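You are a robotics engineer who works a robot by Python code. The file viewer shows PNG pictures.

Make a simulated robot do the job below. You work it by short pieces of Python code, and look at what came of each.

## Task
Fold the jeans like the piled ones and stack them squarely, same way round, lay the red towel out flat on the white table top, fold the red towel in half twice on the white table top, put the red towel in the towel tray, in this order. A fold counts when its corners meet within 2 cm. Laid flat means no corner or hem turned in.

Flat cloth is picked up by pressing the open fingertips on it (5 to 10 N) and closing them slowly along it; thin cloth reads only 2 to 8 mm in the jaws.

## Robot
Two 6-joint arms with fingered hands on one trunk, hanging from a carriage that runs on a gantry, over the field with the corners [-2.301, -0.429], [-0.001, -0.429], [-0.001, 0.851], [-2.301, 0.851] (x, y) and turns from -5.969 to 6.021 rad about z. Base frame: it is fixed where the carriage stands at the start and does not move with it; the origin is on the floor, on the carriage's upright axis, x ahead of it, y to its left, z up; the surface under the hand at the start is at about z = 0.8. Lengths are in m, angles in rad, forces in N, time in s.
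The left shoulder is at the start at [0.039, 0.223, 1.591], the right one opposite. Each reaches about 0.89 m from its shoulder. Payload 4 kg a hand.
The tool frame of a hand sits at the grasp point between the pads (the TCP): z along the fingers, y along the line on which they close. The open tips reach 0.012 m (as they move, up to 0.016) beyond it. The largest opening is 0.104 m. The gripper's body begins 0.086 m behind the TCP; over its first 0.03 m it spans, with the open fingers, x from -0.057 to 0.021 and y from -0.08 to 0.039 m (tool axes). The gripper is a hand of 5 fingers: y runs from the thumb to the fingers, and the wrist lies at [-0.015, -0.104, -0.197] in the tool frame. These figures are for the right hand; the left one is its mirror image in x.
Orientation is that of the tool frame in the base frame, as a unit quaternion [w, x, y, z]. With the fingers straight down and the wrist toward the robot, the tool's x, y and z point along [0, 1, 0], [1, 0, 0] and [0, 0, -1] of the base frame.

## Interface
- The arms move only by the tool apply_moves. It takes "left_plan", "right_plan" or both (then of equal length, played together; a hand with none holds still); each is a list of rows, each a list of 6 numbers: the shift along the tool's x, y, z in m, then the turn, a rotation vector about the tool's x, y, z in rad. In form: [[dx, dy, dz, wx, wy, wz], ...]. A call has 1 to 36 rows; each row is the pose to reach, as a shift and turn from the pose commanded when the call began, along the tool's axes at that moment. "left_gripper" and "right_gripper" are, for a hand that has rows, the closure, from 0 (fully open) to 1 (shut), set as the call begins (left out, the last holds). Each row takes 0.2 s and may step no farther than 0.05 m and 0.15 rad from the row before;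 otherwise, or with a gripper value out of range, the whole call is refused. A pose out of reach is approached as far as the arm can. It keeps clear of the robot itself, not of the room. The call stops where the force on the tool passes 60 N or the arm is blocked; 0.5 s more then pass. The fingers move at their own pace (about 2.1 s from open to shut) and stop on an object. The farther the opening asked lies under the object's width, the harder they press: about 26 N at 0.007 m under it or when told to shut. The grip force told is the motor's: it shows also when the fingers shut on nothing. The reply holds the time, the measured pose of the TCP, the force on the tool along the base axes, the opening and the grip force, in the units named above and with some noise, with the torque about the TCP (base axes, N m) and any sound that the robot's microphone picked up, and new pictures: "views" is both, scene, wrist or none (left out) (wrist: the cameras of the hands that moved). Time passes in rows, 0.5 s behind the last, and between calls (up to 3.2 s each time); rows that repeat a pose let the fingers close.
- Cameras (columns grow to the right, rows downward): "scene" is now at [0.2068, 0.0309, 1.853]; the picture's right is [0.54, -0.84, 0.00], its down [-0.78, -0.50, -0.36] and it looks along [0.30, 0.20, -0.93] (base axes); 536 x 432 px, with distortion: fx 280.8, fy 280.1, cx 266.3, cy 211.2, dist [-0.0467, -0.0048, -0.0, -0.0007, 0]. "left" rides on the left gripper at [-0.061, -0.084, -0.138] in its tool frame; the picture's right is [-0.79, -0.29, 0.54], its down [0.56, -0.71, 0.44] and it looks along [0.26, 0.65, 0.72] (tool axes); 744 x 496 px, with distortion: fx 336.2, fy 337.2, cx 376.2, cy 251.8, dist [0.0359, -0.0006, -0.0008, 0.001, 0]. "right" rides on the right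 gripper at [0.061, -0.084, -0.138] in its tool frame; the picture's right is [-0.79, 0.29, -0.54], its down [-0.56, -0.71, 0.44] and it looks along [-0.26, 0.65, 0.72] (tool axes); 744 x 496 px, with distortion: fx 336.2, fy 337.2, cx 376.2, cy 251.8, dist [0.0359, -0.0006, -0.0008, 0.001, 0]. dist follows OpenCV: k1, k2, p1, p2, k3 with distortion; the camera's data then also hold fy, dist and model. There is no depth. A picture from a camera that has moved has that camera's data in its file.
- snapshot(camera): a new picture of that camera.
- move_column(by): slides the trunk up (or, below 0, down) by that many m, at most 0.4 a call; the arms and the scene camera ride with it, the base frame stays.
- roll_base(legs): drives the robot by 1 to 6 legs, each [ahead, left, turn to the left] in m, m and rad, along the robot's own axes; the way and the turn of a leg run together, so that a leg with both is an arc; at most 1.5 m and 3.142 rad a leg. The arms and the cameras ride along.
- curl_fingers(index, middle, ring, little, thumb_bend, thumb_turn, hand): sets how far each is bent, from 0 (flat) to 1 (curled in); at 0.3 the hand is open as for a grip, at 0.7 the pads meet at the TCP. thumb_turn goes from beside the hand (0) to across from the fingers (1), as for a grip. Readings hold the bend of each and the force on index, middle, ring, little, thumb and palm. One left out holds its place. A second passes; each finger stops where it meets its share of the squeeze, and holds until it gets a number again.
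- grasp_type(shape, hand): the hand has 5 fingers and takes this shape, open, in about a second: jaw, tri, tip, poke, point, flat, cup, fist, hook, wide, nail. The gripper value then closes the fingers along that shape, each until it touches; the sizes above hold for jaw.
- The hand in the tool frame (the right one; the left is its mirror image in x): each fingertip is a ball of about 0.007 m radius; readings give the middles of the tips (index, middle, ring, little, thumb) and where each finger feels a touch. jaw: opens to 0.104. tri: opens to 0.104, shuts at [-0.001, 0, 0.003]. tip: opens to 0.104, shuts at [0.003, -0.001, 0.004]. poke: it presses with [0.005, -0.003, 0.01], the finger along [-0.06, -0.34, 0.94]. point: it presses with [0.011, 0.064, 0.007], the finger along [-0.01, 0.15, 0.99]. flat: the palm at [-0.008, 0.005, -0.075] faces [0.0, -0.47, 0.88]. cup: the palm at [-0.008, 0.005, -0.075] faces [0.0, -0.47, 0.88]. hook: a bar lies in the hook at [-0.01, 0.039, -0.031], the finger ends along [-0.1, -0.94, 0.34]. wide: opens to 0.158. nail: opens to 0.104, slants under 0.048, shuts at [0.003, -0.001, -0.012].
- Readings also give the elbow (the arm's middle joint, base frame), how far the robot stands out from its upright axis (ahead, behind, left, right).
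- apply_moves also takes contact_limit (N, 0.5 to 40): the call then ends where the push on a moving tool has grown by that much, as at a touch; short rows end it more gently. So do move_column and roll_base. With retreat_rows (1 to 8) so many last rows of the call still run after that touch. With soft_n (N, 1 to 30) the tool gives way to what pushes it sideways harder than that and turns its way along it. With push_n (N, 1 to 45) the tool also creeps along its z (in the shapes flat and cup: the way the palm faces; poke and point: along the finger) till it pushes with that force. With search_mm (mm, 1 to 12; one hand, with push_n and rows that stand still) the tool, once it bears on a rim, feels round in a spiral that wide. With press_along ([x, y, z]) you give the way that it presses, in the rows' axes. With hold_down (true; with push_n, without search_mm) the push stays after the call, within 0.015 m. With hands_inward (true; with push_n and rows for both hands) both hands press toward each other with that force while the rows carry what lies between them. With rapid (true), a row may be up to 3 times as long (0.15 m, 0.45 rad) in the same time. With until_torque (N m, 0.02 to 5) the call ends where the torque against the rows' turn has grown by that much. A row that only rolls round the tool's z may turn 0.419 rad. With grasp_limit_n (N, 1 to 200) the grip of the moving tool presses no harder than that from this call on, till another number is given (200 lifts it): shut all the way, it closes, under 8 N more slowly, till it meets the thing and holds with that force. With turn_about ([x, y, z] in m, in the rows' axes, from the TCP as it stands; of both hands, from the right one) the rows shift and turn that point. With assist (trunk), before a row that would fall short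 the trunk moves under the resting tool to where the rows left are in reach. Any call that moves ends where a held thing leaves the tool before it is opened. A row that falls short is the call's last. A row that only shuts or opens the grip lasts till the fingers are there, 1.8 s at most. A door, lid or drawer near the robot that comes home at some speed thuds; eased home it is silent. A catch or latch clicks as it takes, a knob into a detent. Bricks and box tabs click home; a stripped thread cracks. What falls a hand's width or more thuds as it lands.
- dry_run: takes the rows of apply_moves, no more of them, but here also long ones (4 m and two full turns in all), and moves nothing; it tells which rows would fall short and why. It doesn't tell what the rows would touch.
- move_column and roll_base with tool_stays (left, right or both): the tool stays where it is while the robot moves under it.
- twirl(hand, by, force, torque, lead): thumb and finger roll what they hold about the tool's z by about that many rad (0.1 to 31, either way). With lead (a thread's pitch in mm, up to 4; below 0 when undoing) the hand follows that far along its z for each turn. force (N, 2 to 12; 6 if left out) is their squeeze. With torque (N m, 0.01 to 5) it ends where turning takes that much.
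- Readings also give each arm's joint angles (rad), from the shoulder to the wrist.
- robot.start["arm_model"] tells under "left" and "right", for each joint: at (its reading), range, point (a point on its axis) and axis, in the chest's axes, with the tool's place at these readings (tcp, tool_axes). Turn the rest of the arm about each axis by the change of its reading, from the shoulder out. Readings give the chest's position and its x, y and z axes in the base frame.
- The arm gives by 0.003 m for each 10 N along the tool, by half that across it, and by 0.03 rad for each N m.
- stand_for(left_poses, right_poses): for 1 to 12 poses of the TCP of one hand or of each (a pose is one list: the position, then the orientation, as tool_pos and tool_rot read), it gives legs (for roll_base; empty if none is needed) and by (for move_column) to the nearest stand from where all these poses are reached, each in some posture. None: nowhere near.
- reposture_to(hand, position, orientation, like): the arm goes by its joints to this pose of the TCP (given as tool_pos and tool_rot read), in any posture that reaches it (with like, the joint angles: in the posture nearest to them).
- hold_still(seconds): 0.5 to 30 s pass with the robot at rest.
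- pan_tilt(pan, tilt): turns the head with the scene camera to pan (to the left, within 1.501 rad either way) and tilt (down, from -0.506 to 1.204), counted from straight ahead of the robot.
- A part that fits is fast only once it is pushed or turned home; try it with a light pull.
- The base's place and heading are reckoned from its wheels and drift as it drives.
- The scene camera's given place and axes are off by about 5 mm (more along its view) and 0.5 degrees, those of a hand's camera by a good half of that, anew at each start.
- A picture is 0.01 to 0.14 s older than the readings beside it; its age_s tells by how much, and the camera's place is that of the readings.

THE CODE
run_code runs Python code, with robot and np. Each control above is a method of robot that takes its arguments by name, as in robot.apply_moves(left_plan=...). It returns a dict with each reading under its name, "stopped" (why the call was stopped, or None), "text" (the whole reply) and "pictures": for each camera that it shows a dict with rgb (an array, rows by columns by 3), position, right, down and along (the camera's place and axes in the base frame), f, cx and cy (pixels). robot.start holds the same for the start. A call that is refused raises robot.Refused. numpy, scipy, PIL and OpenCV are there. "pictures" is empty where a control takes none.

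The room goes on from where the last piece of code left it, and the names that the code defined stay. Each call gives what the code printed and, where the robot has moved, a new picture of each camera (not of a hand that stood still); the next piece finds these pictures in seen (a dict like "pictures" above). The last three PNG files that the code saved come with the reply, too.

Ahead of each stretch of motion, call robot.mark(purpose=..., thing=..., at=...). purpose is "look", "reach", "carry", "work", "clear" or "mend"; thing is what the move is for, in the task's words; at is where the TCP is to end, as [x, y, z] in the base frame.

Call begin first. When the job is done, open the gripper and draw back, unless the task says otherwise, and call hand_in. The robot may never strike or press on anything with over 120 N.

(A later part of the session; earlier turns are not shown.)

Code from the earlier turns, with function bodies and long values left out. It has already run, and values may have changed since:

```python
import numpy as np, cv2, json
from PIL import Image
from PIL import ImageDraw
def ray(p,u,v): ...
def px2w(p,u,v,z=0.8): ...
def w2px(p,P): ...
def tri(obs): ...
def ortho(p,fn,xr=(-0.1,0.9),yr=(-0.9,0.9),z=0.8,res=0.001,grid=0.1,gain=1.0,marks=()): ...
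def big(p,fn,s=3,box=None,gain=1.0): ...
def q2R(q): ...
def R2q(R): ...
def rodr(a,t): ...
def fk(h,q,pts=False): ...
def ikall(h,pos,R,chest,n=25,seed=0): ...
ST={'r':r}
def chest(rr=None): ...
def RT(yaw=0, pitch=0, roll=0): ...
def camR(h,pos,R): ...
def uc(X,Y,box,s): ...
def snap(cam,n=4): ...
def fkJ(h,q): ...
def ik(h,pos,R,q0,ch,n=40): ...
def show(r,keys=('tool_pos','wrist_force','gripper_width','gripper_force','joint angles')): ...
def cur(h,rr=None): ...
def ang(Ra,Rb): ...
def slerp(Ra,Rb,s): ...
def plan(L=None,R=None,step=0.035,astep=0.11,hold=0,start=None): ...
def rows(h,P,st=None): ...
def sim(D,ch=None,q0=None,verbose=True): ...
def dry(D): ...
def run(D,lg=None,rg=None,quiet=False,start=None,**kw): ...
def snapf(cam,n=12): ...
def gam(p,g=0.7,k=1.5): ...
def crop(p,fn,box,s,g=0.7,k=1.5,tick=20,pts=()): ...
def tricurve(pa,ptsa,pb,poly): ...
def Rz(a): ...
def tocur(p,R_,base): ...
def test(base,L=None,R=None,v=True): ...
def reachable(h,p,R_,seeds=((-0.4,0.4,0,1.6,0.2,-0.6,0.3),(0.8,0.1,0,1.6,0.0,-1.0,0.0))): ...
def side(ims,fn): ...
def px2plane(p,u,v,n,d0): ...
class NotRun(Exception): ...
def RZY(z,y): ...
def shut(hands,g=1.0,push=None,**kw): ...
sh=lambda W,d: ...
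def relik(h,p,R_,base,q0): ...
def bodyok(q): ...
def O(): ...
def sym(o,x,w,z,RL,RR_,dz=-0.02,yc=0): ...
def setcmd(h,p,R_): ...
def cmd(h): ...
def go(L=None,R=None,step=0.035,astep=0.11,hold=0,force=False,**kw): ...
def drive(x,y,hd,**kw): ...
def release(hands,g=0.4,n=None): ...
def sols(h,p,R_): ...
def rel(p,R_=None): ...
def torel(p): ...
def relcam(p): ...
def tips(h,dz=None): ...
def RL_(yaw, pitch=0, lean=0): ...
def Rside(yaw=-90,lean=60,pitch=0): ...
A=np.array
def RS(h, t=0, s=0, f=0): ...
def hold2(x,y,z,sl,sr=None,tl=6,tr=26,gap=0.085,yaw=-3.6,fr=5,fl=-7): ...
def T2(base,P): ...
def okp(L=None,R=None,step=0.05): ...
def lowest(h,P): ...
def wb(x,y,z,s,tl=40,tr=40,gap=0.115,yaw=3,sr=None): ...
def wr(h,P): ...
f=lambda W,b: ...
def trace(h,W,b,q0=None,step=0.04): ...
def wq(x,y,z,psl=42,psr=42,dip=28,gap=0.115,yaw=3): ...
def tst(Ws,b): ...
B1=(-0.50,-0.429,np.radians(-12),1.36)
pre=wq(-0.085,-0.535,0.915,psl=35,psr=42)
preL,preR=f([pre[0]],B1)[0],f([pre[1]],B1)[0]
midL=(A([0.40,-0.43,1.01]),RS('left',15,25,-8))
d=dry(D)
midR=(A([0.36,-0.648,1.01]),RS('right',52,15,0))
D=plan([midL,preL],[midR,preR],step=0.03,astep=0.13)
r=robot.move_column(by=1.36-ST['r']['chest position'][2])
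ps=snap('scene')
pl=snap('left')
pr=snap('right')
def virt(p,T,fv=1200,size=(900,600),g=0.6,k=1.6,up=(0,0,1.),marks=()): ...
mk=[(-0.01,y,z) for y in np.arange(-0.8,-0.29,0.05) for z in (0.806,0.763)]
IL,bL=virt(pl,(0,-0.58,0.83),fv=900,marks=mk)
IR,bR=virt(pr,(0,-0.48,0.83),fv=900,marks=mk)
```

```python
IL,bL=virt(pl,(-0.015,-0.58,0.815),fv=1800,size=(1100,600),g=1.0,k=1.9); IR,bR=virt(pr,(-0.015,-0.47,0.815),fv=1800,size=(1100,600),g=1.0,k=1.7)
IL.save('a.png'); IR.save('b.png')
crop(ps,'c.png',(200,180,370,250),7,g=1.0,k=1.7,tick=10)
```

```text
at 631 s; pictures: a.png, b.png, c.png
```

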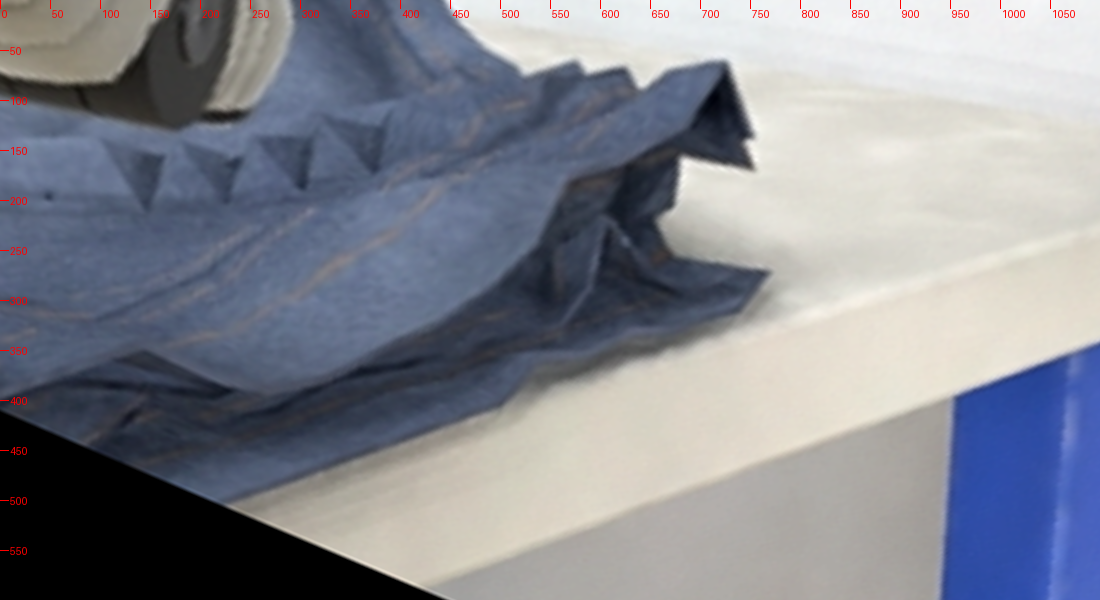

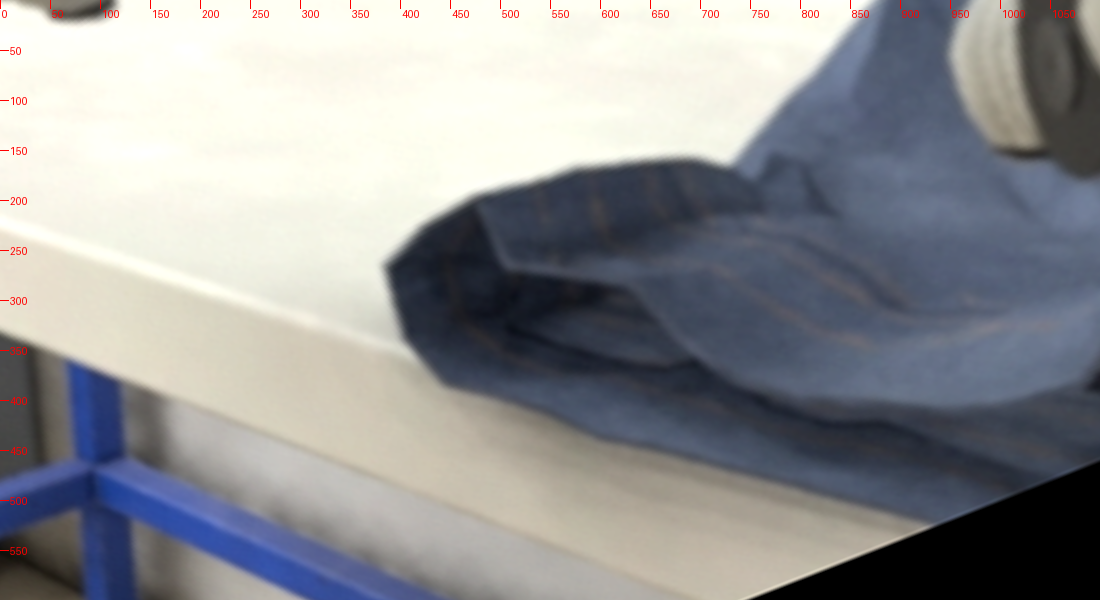

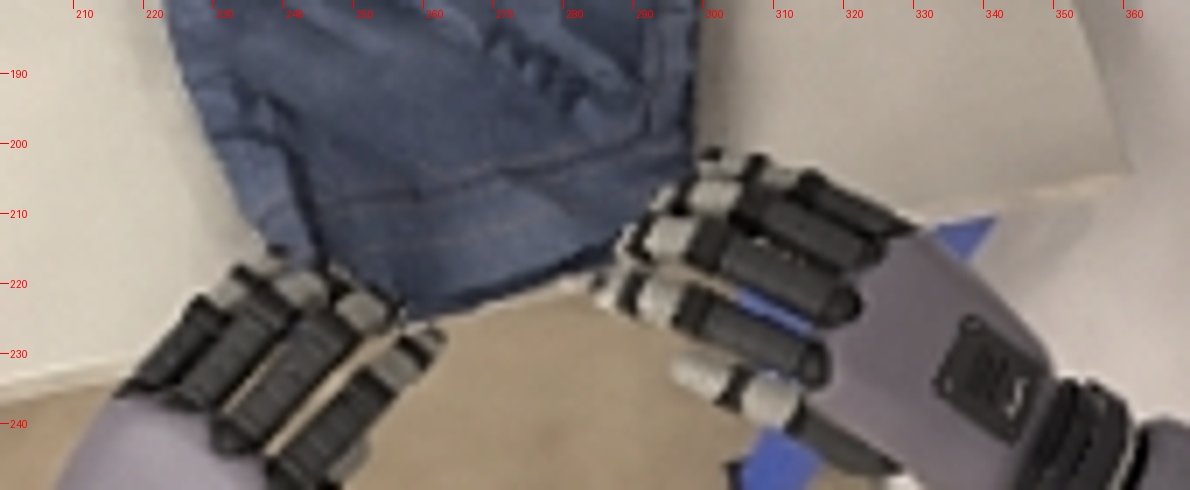

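```python
def edgeplane(a,b):
    p=a[0]; C=A(p['position']); d1=px2w(*a,0.0)-C; d2=px2w(*b,0.0)-C; n=np.cross(d1,d2); n/=np.linalg.norm(n); return n,n@C
Ts=edgeplane((ps,200,233.3),(ps,360,203.8)); TL=edgeplane(bL(800,315),bL(1100,225)); TR=edgeplane(bR(0,218),bR(400,352))
for y in (-0.45,-0.6):
    for nm,T in(('L',TL),('R',TR)):
        M=A([Ts[0][[0,2]],T[0][[0,2]]]); v=A([Ts[1]-Ts[0][1]*y,T[1]-T[0][1]*y]); print(y,nm,np.linalg.solve(M,v).round(4))
for z in (0.80,0.806):
    print(z,'edge L',px2w(*bL(800,315),z).round(3),px2w(*bL(1100,225),z).round(3),'edge R',px2w(*bR(0,218),z).round(3),px2w(*bR(400,352),z).round(3))
for z in (0.808,0.812):
    print(z,'lower sheet',[px2w(*bL(*q),z).round(3) for q in((770,270),(735,310),(535,362),(500,405),(230,505))],[px2w(*bR(*q),z).round(3) for q in((445,385),(600,438),(920,525))])
print('top dip',tri([bL(260,392),bR(950,408)]))
print('left loop @x-0.03',[px2plane(*bR(*q),A([1.,0,0]),-0.03).round(3) for q in((385,265),(445,385),(475,200),(510,270),(640,290))])
print('right top @x-0.0',[px2plane(*bL(*q),A([1.,0,0]),-0.005).round(3) for q in((725,62),(755,168),(565,183),(540,250))])
```

```text
-0.45 L [-0.01   0.795]
-0.45 R [-0.009  0.793]
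-0.6 L [-0.013  0.798]
-0.6 R [-0.011  0.793]
0.8 edge L [-0.017 -0.643  0.8  ] [-0.016 -0.749  0.8  ] edge R [-0.019 -0.294  0.8  ] [-0.022 -0.439  0.8  ]
0.806 edge L [-0.03  -0.628  0.806] [-0.029 -0.728  0.806] edge R [-0.031 -0.316  0.806] [-0.034 -0.452  0.806]
0.808 lower sheet [array([-0.011, -0.641,  0.808]), array([-0.024, -0.617,  0.808]), array([-0.023, -0.57 ,  0.808]), array([-0.035, -0.552,  0.808]), array([-0.041, -0.5  ,  0.808])] [array([-0.044, -0.474,  0.808]), array([-0.045, -0.508,  0.808]), array([-0.04 , -0.56 ,  0.808])]
0.812 lower sheet [array([-0.02 , -0.631,  0.812]), array([-0.033, -0.607,  0.812]), array([-0.032, -0.562,  0.812]), array([-0.043, -0.545,  0.812]), array([-0.05 , -0.495,  0.812])] [array([-0.052, -0.482,  0.812]), array([-0.053, -0.515,  0.812]), array([-0.048, -0.565,  0.812])]
top dip (array([ 0.009, -0.536,  0.804]), [0.001394688667790924, 0.0013946886677909892])
left loop @x-0.03 [array([-0.03 , -0.444,  0.819]), array([-0.03 , -0.459,  0.801]), array([-0.03 , -0.467,  0.835]), array([-0.03 , -0.475,  0.824]), array([-0.03 , -0.503,  0.827])]
right top @x-0.0 [array([-0.005, -0.633,  0.849]), array([-0.005, -0.642,  0.827]), array([-0.005, -0.592,  0.832]), array([-0.005, -0.586,  0.821])]
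at 631 s; pictures: none, as the robot has not moved
```

```python
def atthumb(h,T,R_,tip=None):
    t=A(ST['r'][h+'_fingertips'][4] if tip is None else tip); return (A(T,float)-R_@t,R_)
RLw=wq(0,0,0,psl=35,psr=42)[0][1]; RRw=wq(0,0,0,psl=35,psr=42)[1][1]
print(ST['r']['left_fingertips'],ST['r']['right_fingertips'])
PL=atthumb('left',(-0.058,-0.476,0.786),RLw); PR=atthumb('right',(-0.105,-0.607,0.79),RRw)
print(PL[0].round(3),PR[0].round(3),[ (PL[0]+RLw@A(t)).round(3) for t in ST['r']['left_fingertips']])
robot.mark(purpose='reach',thing='jeans',at=[float(v) for v in PL[0]])
r=go(L=[(PL[0]+A([-0.025,0.005,0.02]),RLw),PL],R=[(PR[0]+A([0,0,0.02]),RRw),PR],step=[0.03,0.015])
ps=snap('scene'); pl=snap('left'); pr=snap('right')
print(np.round(tips('left'),3)); print(pl['position'],pr['position'])
IL,bL=virt(pl,(-0.015,-0.53,0.81),fv=1000,size=(1100,600),g=1.0,k=1.9,marks=tips('left')); IR,bR=virt(pr,(-0.015,-0.48,0.81),fv=1500,size=(1100,600),g=1.0,k=1.7,marks=tips('left'))
IL.save('a.png'); IR.save('b.png')
```

```text
[[-0.008, 0.0369, 0.004], [0.0092, 0.037, 0.0039], [0.0289, 0.0366, 0.0007], [0.0512, 0.0379, -0.0116], [0.0004, -0.038, 0.0033]] [[0.0088, 0.0378, 0.004], [-0.0101, 0.0366, 0.0039], [-0.0283, 0.0367, 0.0003], [-0.0508, 0.0384, -0.0117], [0.0004, -0.0383, 0.0024]]
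[-0.049 -0.488  0.821] [-0.095 -0.595  0.825] [array([-0.043, -0.509,  0.852]), array([-0.029, -0.499,  0.852]), array([-0.015, -0.484,  0.853]), array([-0.004, -0.462,  0.86 ]), array([-0.058, -0.476,  0.786])]
t 632.2 stopped None base [-0.5044, -0.4216, -0.211] chest z 1.3595
  left [[-0.0493, -0.4892, 0.8221], [0.5, 0.9, 0.0], 0.06, 0.1, [-0.079, -0.003, 0.0, 1.262, 2.169, -0.878, -2.258]]
  right [[-0.094, -0.5946, 0.8259], [-0.5, 0.6, -0.6], 0.0579, 0.0, [0.068, 0.166, 0.0, 1.112, 2.061, -1.271, -2.033]]
  > left joints allow a turn about the tool's z of: [1.92, -1.047]
  > right joints allow a turn about the tool's z of: [1.396, -1.571]
[[-0.043 -0.51   0.853]
 [-0.029 -0.5    0.853]
 [-0.016 -0.485  0.854]
 [-0.004 -0.463  0.861]
 [-0.058 -0.477  0.787]]
[-0.196 -0.4    0.812] [-0.244 -0.68   0.814]
at 632 s; pictures: scene, right, left, a.png, b.png
```

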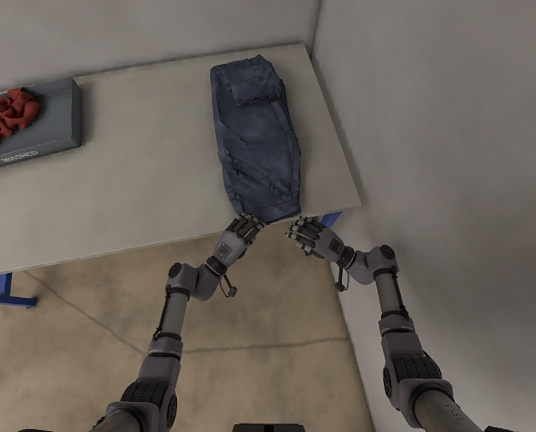

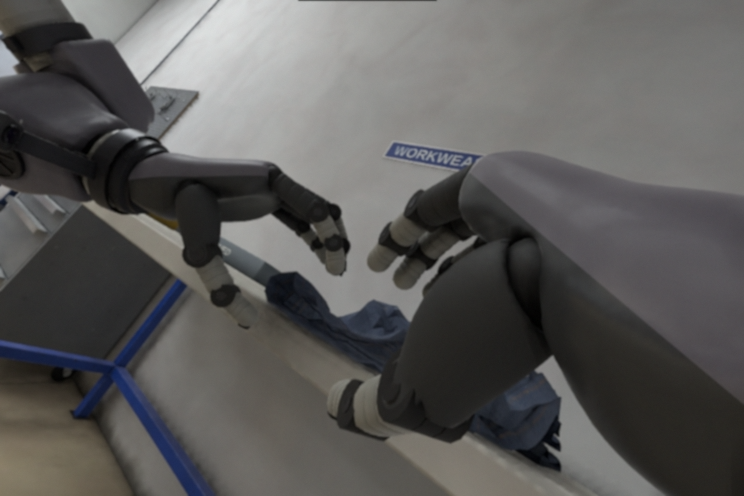

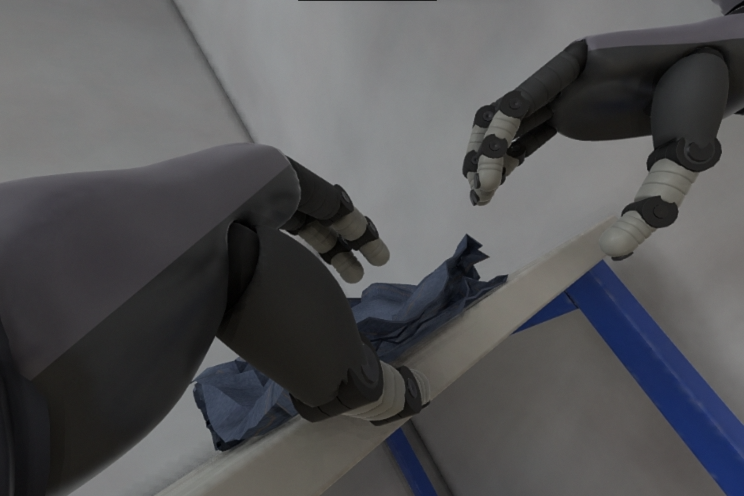

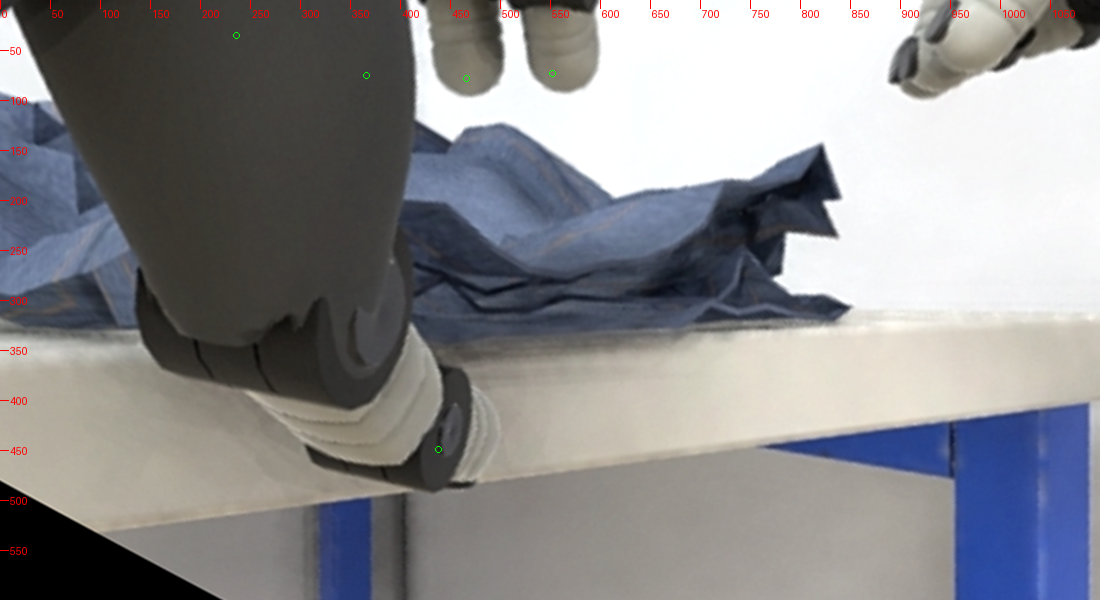

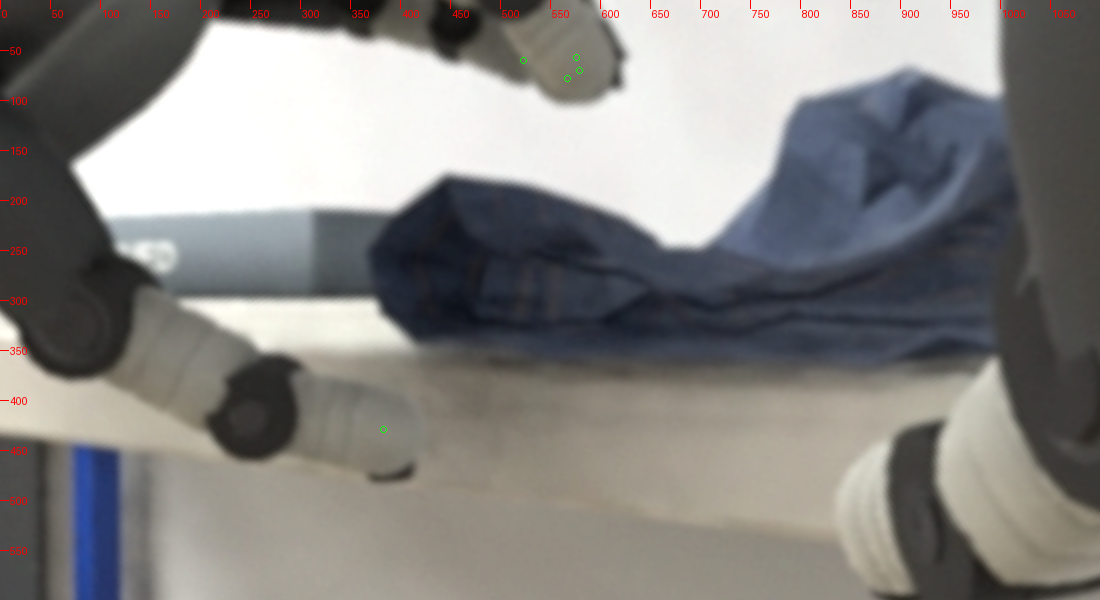

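```python
TL2=edgeplane(bL(860,324),bL(1100,320)); TR2=edgeplane(bR(200,337),bR(400,350))
for y,nm,T,T2 in((-0.62,'L',TL,TL2),(-0.43,'R',TR,TR2)):
    M=A([T2[0][[0,2]],T[0][[0,2]]]); v=A([T2[1]-T2[0][1]*y,T[1]-T[0][1]*y]); print(y,nm,np.linalg.solve(M,v).round(4))
print('lip @x=-0.033',[px2plane(*bR(*q),A([1.,0,0]),-0.033).round(3) for q in((370,255),(412,343),(445,177),(600,357),(850,362))])
print('low edge',px2plane(*bR(700,515),A([1.,0,0]),-0.02).round(3),px2plane(*bL(760,445),A([1.,0,0]),-0.02).round(3))
print('R corner @x=-0.005',[px2plane(*bL(*q),A([1.,0,0]),-0.005).round(3) for q in((850,308),(820,146),(838,236))])
```

```text
-0.62 L [-0.024  0.803]
-0.43 R [-0.02   0.799]
lip @x=-0.033 [array([-0.033, -0.446,  0.819]), array([-0.033, -0.459,  0.801]), array([-0.033, -0.468,  0.834]), array([-0.033, -0.508,  0.8  ]), array([-0.033, -0.559,  0.801])]
low edge [-0.02  -0.521  0.771] [-0.02  -0.593  0.773]
R corner @x=-0.005 [array([-0.005, -0.648,  0.807]), array([-0.005, -0.634,  0.854]), array([-0.005, -0.642,  0.828])]
at 632 s; pictures: none, as the robot has not moved
```

```python
tp=ST['r']['left_fingertips'][4]
Wp=[atthumb('left',T,RLw,tp) for T in((-0.031,-0.479,0.787),(-0.030,-0.479,0.800),(-0.027,-0.479,0.807),(-0.020,-0.479,0.8125),(0.0,-0.481,0.8135))]
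robot.mark(purpose='reach',thing='jeans',at=[float(v) for v in Wp[-1][0]])
r=go(L=Wp,step=[0.009,0.005,0.004,0.004,0.006],contact_limit=12)
print(r['left_finger forces'],np.round(tips('left')[4],3))
pl=snap('left'); pr=snap('right')
IL,bL=virt(pl,(-0.015,-0.53,0.82),fv=800,size=(1100,600),g=1.0,k=1.9,marks=tips('left')); IR,bR=virt(pr,(-0.015,-0.48,0.82),fv=1500,size=(1100,600),g=1.0,k=1.7,marks=tips('left'))
IL.save('a.png'); IR.save('b.png')
```

```text
t 636.0 stopped None base [-0.5045, -0.4216, -0.211] chest z 1.3594
  left [[0.0076, -0.4939, 0.8498], [-1.0, 0.4, 0.1], 0.0602, 0.1, [0.037, 0.003, 0.0, 1.25, 2.098, -0.824, -2.142]]
  right [[-0.0943, -0.5945, 0.8257], [-0.4, 0.1, 0.5], 0.0579, 0.1, [0.068, 0.166, 0.0, 1.115, 2.059, -1.271, -2.032]]
  > left joints allow a turn about the tool's z of: [1.92, -0.873]
[0.0, 0.0, 0.0, 0.1, 0.0, 0.0] [-0.003 -0.483  0.814]
at 636 s; pictures: scene, left, a.png, b.png
```

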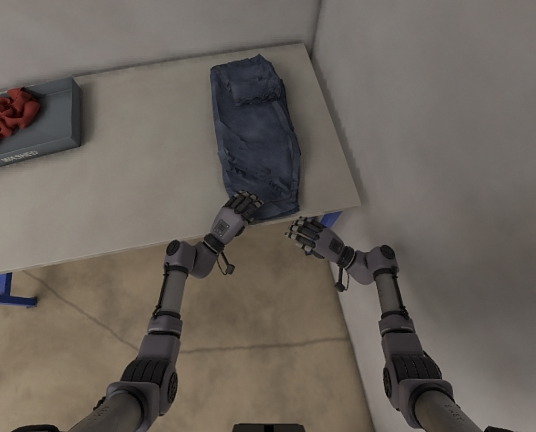

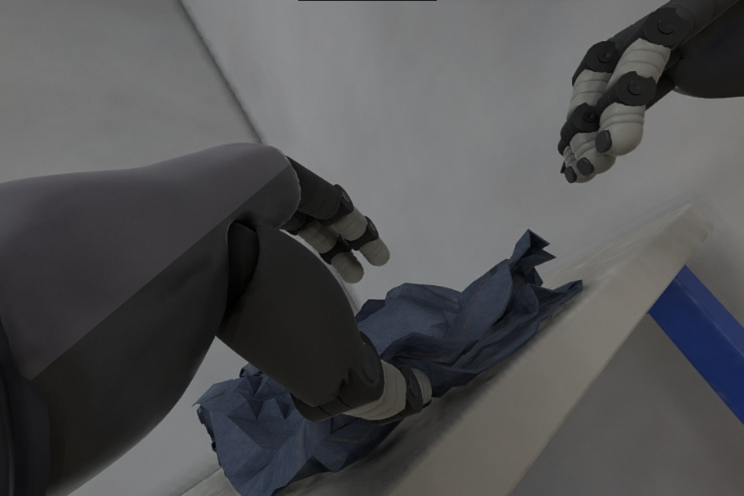

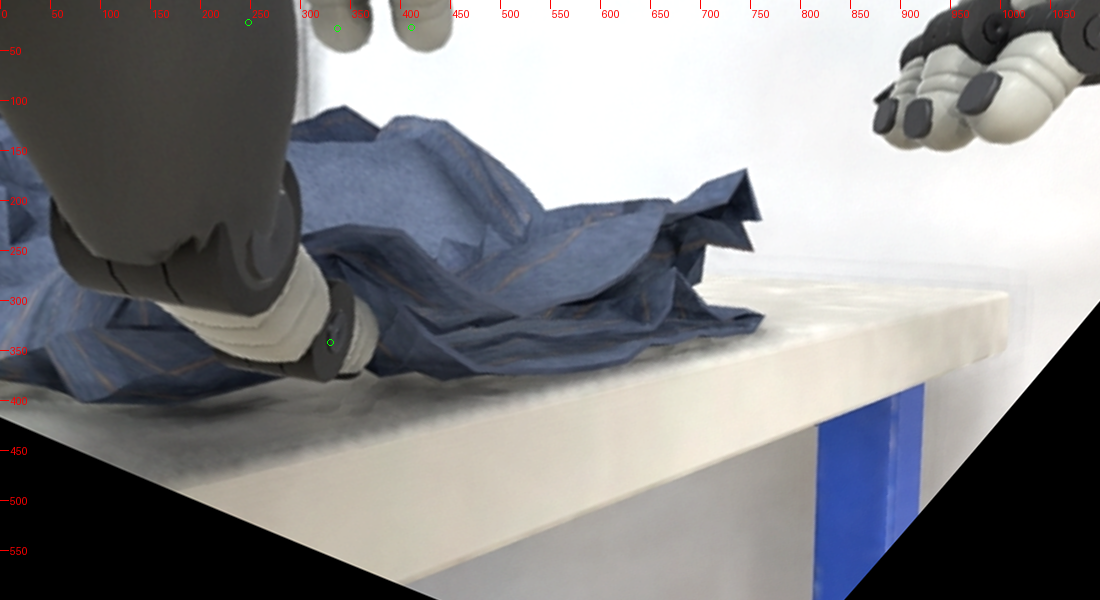

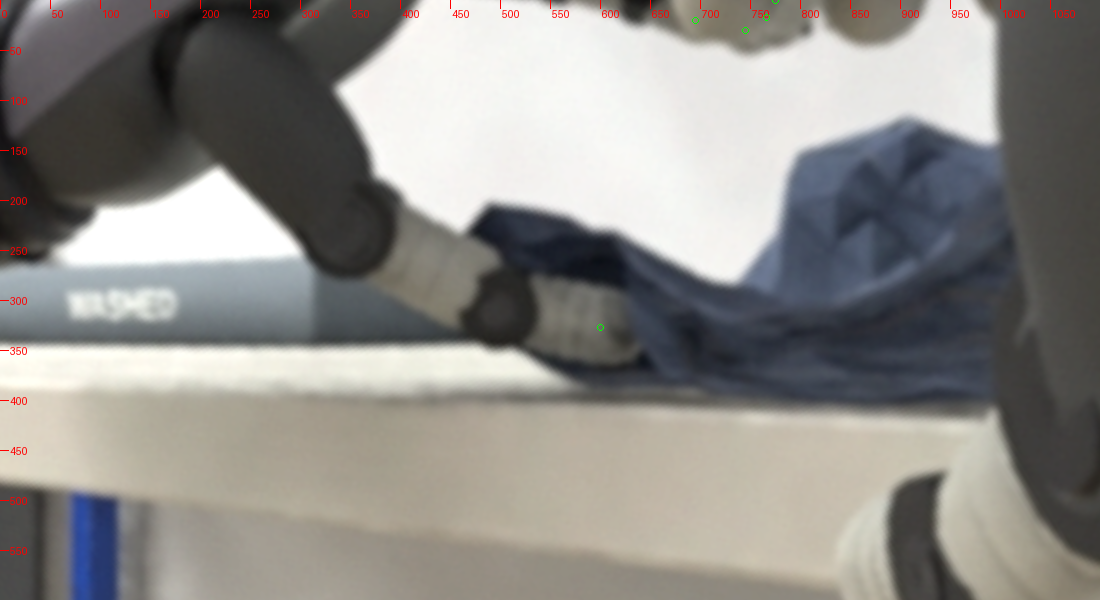

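```python
Rp=RT(-57,22)
p0=cur('left')[0]
Wp=[(p0+A([-0.012,0.004,0.03]),RLw),(A([0.075,-0.478,0.875]),Rp),(A([0.08,-0.478,0.845]),Rp)]
print(wr('left',Wp[-1]),okp(L=Wp+[(A([0.08,-0.478,0.82]),Rp),(A([0.005,-0.455,0.82]),Rp)],step=0.02)[:200])
robot.mark(purpose='mend',thing='jeans',at=[0.08,-0.478,0.825])
r=go(L=Wp[:1],step=0.018,quiet=True)
r=go(L=Wp[1:],step=[0.025,0.015],astep=0.11,lg=0.97,quiet=True)
r=go(L=[(A([0.08,-0.478,0.812]),Rp)],step=0.005,contact_limit=5)
print(r['left_finger forces'])
ps=snap('scene'); pr=snap('right')
crop(ps,'a.png',(180,100,370,270),5,tick=20)
IR,bR=virt(pr,(0.02,-0.48,0.82),fv=1200,size=(1100,500),g=1.0,k=1.7); IR.save('b.png')
```

```text
[-0.    -0.327  0.989] every row is in reach
t 641.3 stopped stopped in row 7 (left hand): the force on the tool changed by as much as was asked; the commanded pose now lies on the row's line, as far along as the tool got base [-0.5044, -0.4216, -0.211] chest z 1.3594
  left [[0.0799, -0.4801, 0.8218], [1.1, -0.8, 2.4], 0.0, 0.6, [0.281, -0.141, 0.0, 1.286, 0.721, -0.887, -1.073]]
  right [[-0.0942, -0.5946, 0.8257], [-0.6, -0.8, 0.8], 0.0579, 0.0, [0.066, 0.166, 0.0, 1.115, 2.059, -1.271, -2.032]]
  > left joints allow a turn about the tool's z of: [1.222, -0.175]
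  > stopped in row 7 (left hand): the force on the tool changed by as much as was asked; the commanded pose now lies on the row's line, as far along as the tool got
[0.0, 0.0, 0.0, 0.0, 0.0, 0.1]
at 641 s; pictures: scene, left, a.png, b.png
```

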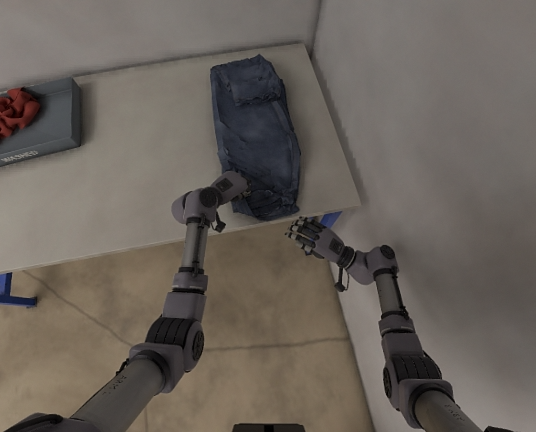

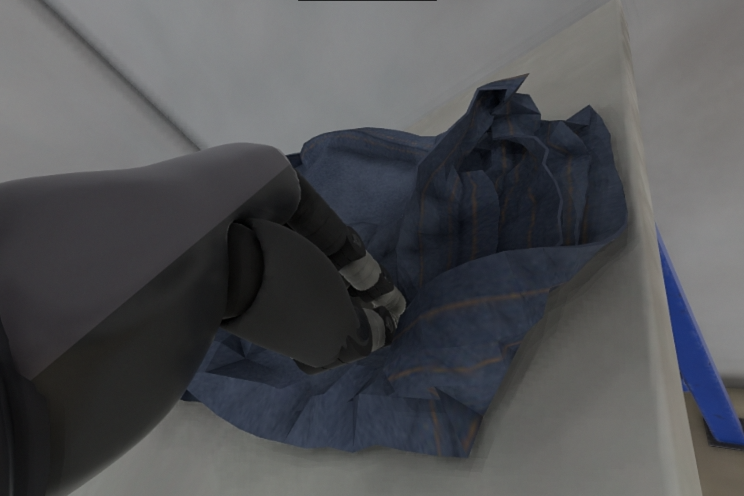

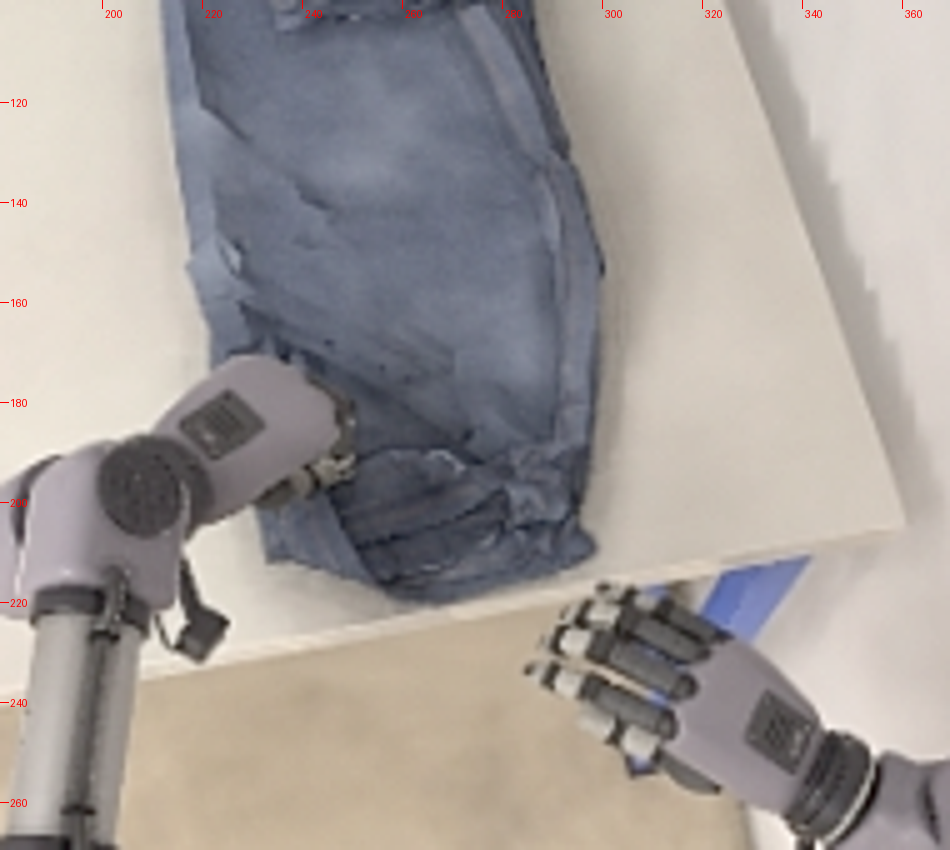

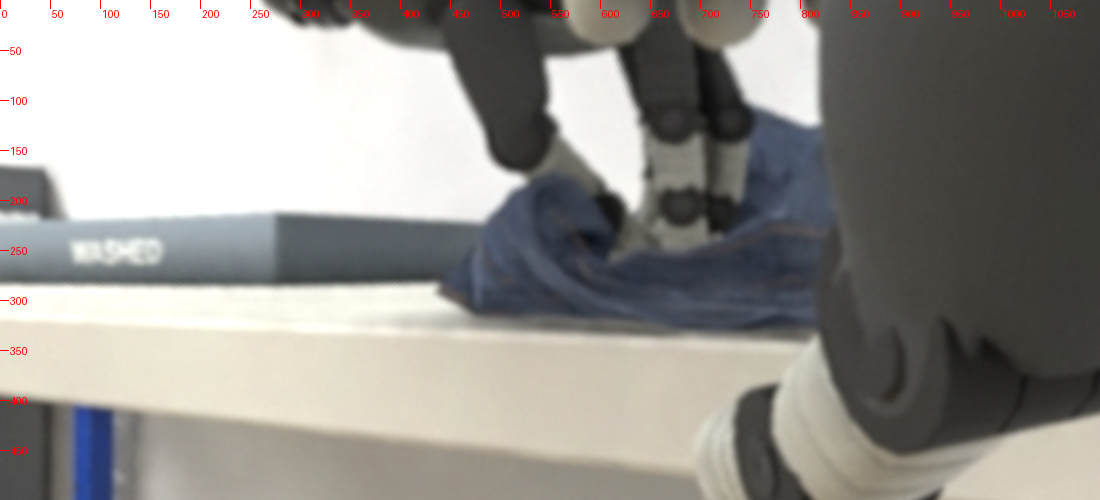

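```python
pl=snap('left')
crop(pl,'a.png',(280,60,660,480),2.6,g=0.55,k=1.9,tick=20,pts=tips('left'))
crop(ps,'b.png',(220,165,310,230),11,g=0.6,k=1.8,tick=10,pts=tips('left'))
print(np.round(tips('left'),3),pl['position'])
for z in (0.81,0.83): print(z,[px2w(pl,u,v,z).round(3) for u,v in((470,457),(545,320),(625,225),(590,105),(525,75),(400,320),(480,260))])
```

```text
[[ 0.077 -0.487  0.819]
 [ 0.091 -0.48   0.82 ]
 [ 0.101 -0.465  0.822]
 [ 0.114 -0.453  0.834]
 [ 0.077 -0.475  0.818]] [-0.042 -0.403  0.914]
0.81 [array([ 0.025, -0.432,  0.81 ]), array([ 0.006, -0.481,  0.81 ]), array([-0.019, -0.522,  0.81 ]), array([-0.006, -0.633,  0.81 ]), array([ 0.047, -0.75 ,  0.81 ]), array([ 0.079, -0.486,  0.81 ]), array([ 0.04 , -0.519,  0.81 ])]
0.83 [array([ 0.012, -0.426,  0.83 ]), array([-0.003, -0.466,  0.83 ]), array([-0.023, -0.499,  0.83 ]), array([-0.013, -0.589,  0.83 ]), array([ 0.03 , -0.684,  0.83 ]), array([ 0.056, -0.47 ,  0.83 ]), array([ 0.024, -0.497,  0.83 ])]
at 641 s; pictures: a.png, b.png
```

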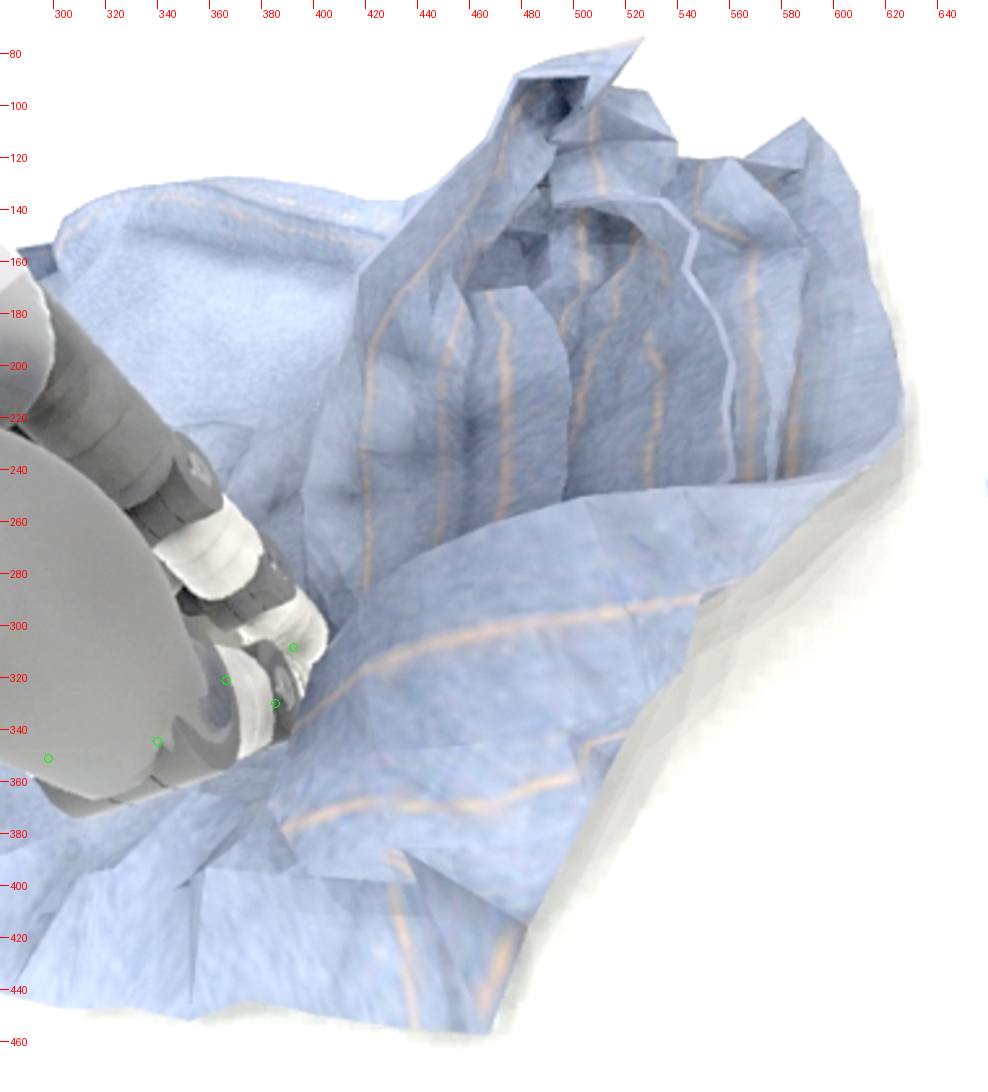

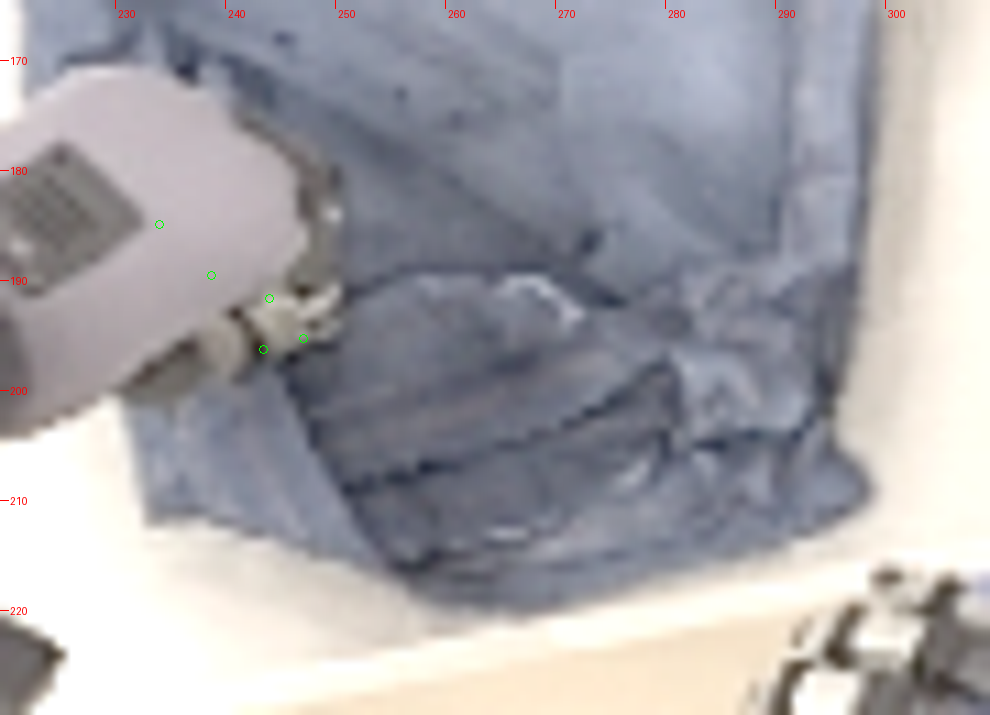

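```python
robot.mark(purpose='mend',thing='jeans',at=[0.075,-0.478,0.865])
r=go(L=[(A([0.078,-0.479,0.865]),Rp)],step=0.012,lg=1.0,hold=1)
ps=snap('scene'); pl=snap('left'); pr=snap('right')
crop(pl,'a.png',(200,60,744,496),2,g=0.8,k=2.2,tick=20,pts=tips('left'))
crop(ps,'b.png',(210,165,310,230),10,g=0.6,k=1.8,tick=10,pts=tips('left'))
IR,bR=virt(pr,(0.02,-0.48,0.83),fv=1200,size=(1100,500),g=1.0,k=1.9); IR.save('c.png')
```

```text
t 642.8 stopped None base [-0.5045, -0.4216, -0.211] chest z 1.3594
  left [[0.0798, -0.4786, 0.8613], [0.2, 0.6, -0.4], 0.0, 25.8, [0.258, -0.162, 0.0, 1.442, 0.632, -0.998, -0.96]]
  right [[-0.0943, -0.5945, 0.8257], [0.0, 0.6, -0.1], 0.0579, 0.1, [0.066, 0.166, 0.0, 1.115, 2.059, -1.271, -2.032]]
  > left joints allow a turn about the tool's z of: [1.92, 0.0]
at 643 s; pictures: scene, left, a.png, b.png, c.png
```

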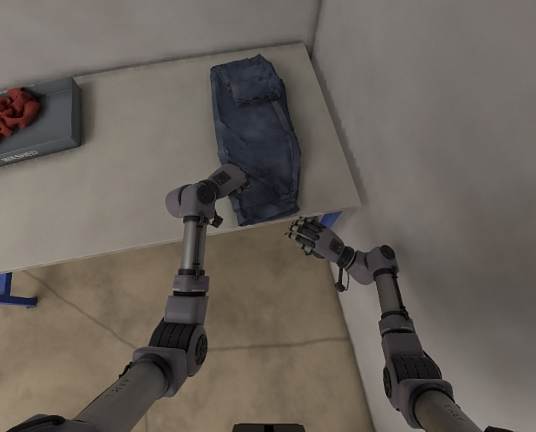

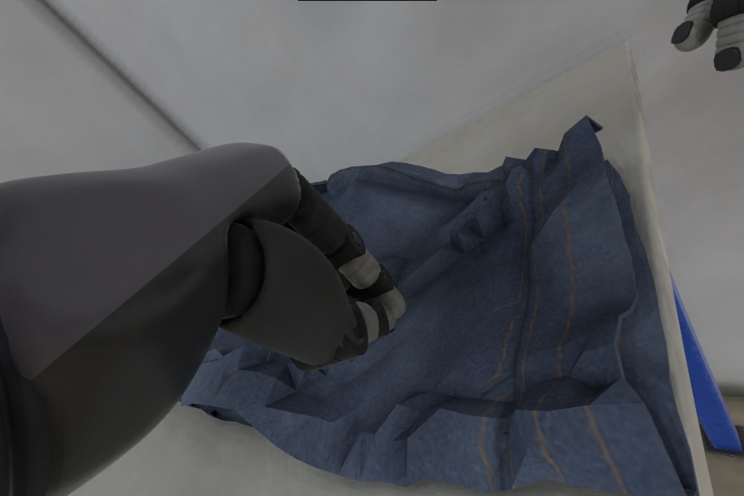

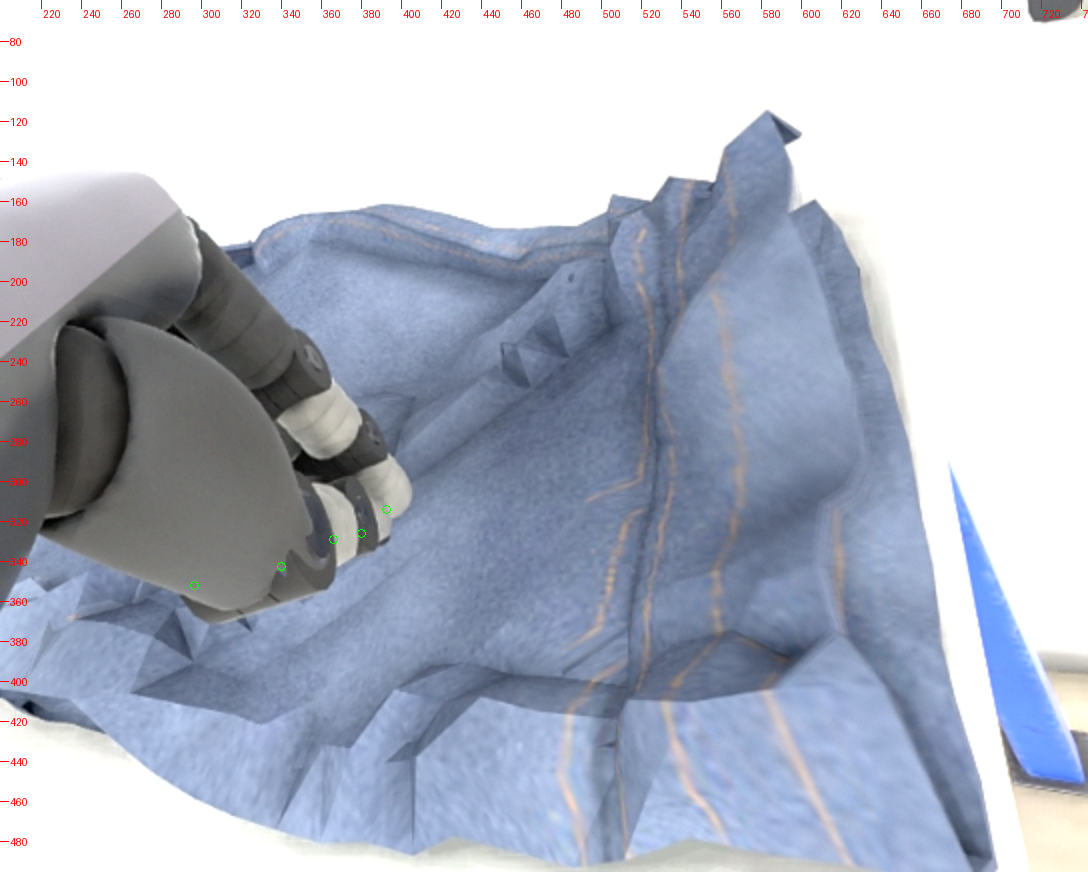

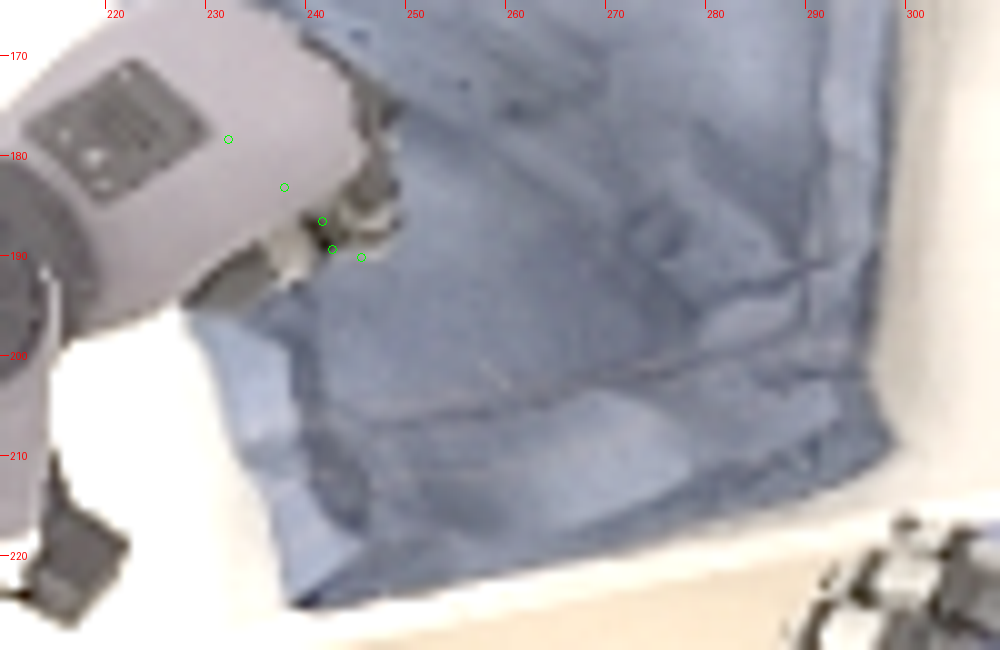

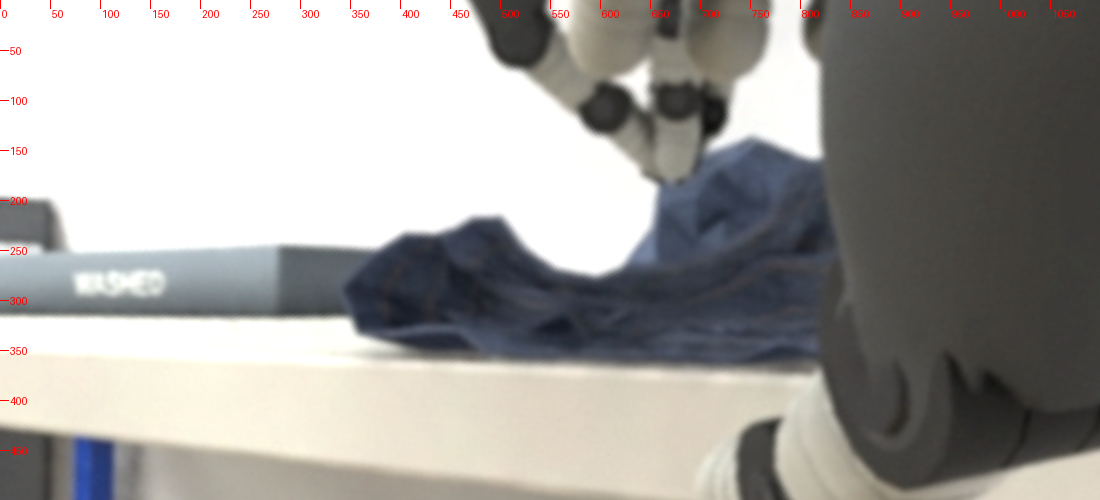

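```python
robot.mark(purpose='work',thing='jeans',at=[0.02,-0.463,0.816])
r=go(L=[(A([0.075,-0.478,0.835]),Rp)],step=0.015,quiet=True)
r=go(L=[(A([0.075,-0.478,0.808]),Rp)],step=0.005,contact_limit=5)
p0=cur('left')[0]; pa=[float(v) for v in Rp.T@A([0,0,-1.])]
r=go(L=[(p0+A([-0.002,0,0]),Rp),(p0+A([-0.056,0.015,0]),Rp)],step=[0.001,0.007],push_n=8,press_along=pa)
ps=snap('scene'); pl=snap('left'); pr=snap('right')
crop(pl,'a.png',(200,60,744,496),2,g=0.8,k=2.2,tick=20,pts=tips('left'))
crop(ps,'b.png',(180,40,370,260),4.5,g=0.6,k=1.8,tick=20,pts=tips('left'))
IR,bR=virt(pr,(-0.03,-0.50,0.82),fv=900,size=(1100,500),g=1.0,k=1.9); IR.save('c.png')
```

```text
t 646.3 stopped stopped in row 6 (left hand): the force on the tool changed by as much as was asked; the commanded pose now lies on the row's line, as far along as the tool got base [-0.5044, -0.4216, -0.211] chest z 1.3594
  left [[0.0755, -0.4775, 0.8154], [-0.5, -0.6, 3.4], 0.0, 26.0, [0.269, -0.143, 0.0, 1.288, 0.712, -0.883, -1.07]]
  right [[-0.0941, -0.5944, 0.8257], [0.2, 0.9, -0.3], 0.0579, 0.1, [0.066, 0.166, 0.0, 1.115, 2.059, -1.271, -2.032]]
  > left joints allow a turn about the tool's z of: [1.222, -0.175]
  > stopped in row 6 (left hand): the force on the tool changed by as much as was asked; the commanded pose now lies on the row's line, as far along as the tool got
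t 649.0 stopped None base [-0.5044, -0.4216, -0.211] chest z 1.3604
  left [[0.0238, -0.4632, 0.814], [6.5, -0.8, 8.4], 0.0, 26.1, [0.091, -0.157, 0.0, 1.51, 0.689, -0.923, -1.065]]
  right [[-0.0939, -0.5946, 0.826], [-0.3, 0.1, -0.3], 0.0579, 0.1, [0.066, 0.166, 0.0, 1.115, 2.059, -1.271, -2.032]]
  > left joints allow a turn about the tool's z of: [2.269, -0.175]
at 649 s; pictures: scene, left, a.png, b.png, c.png
```

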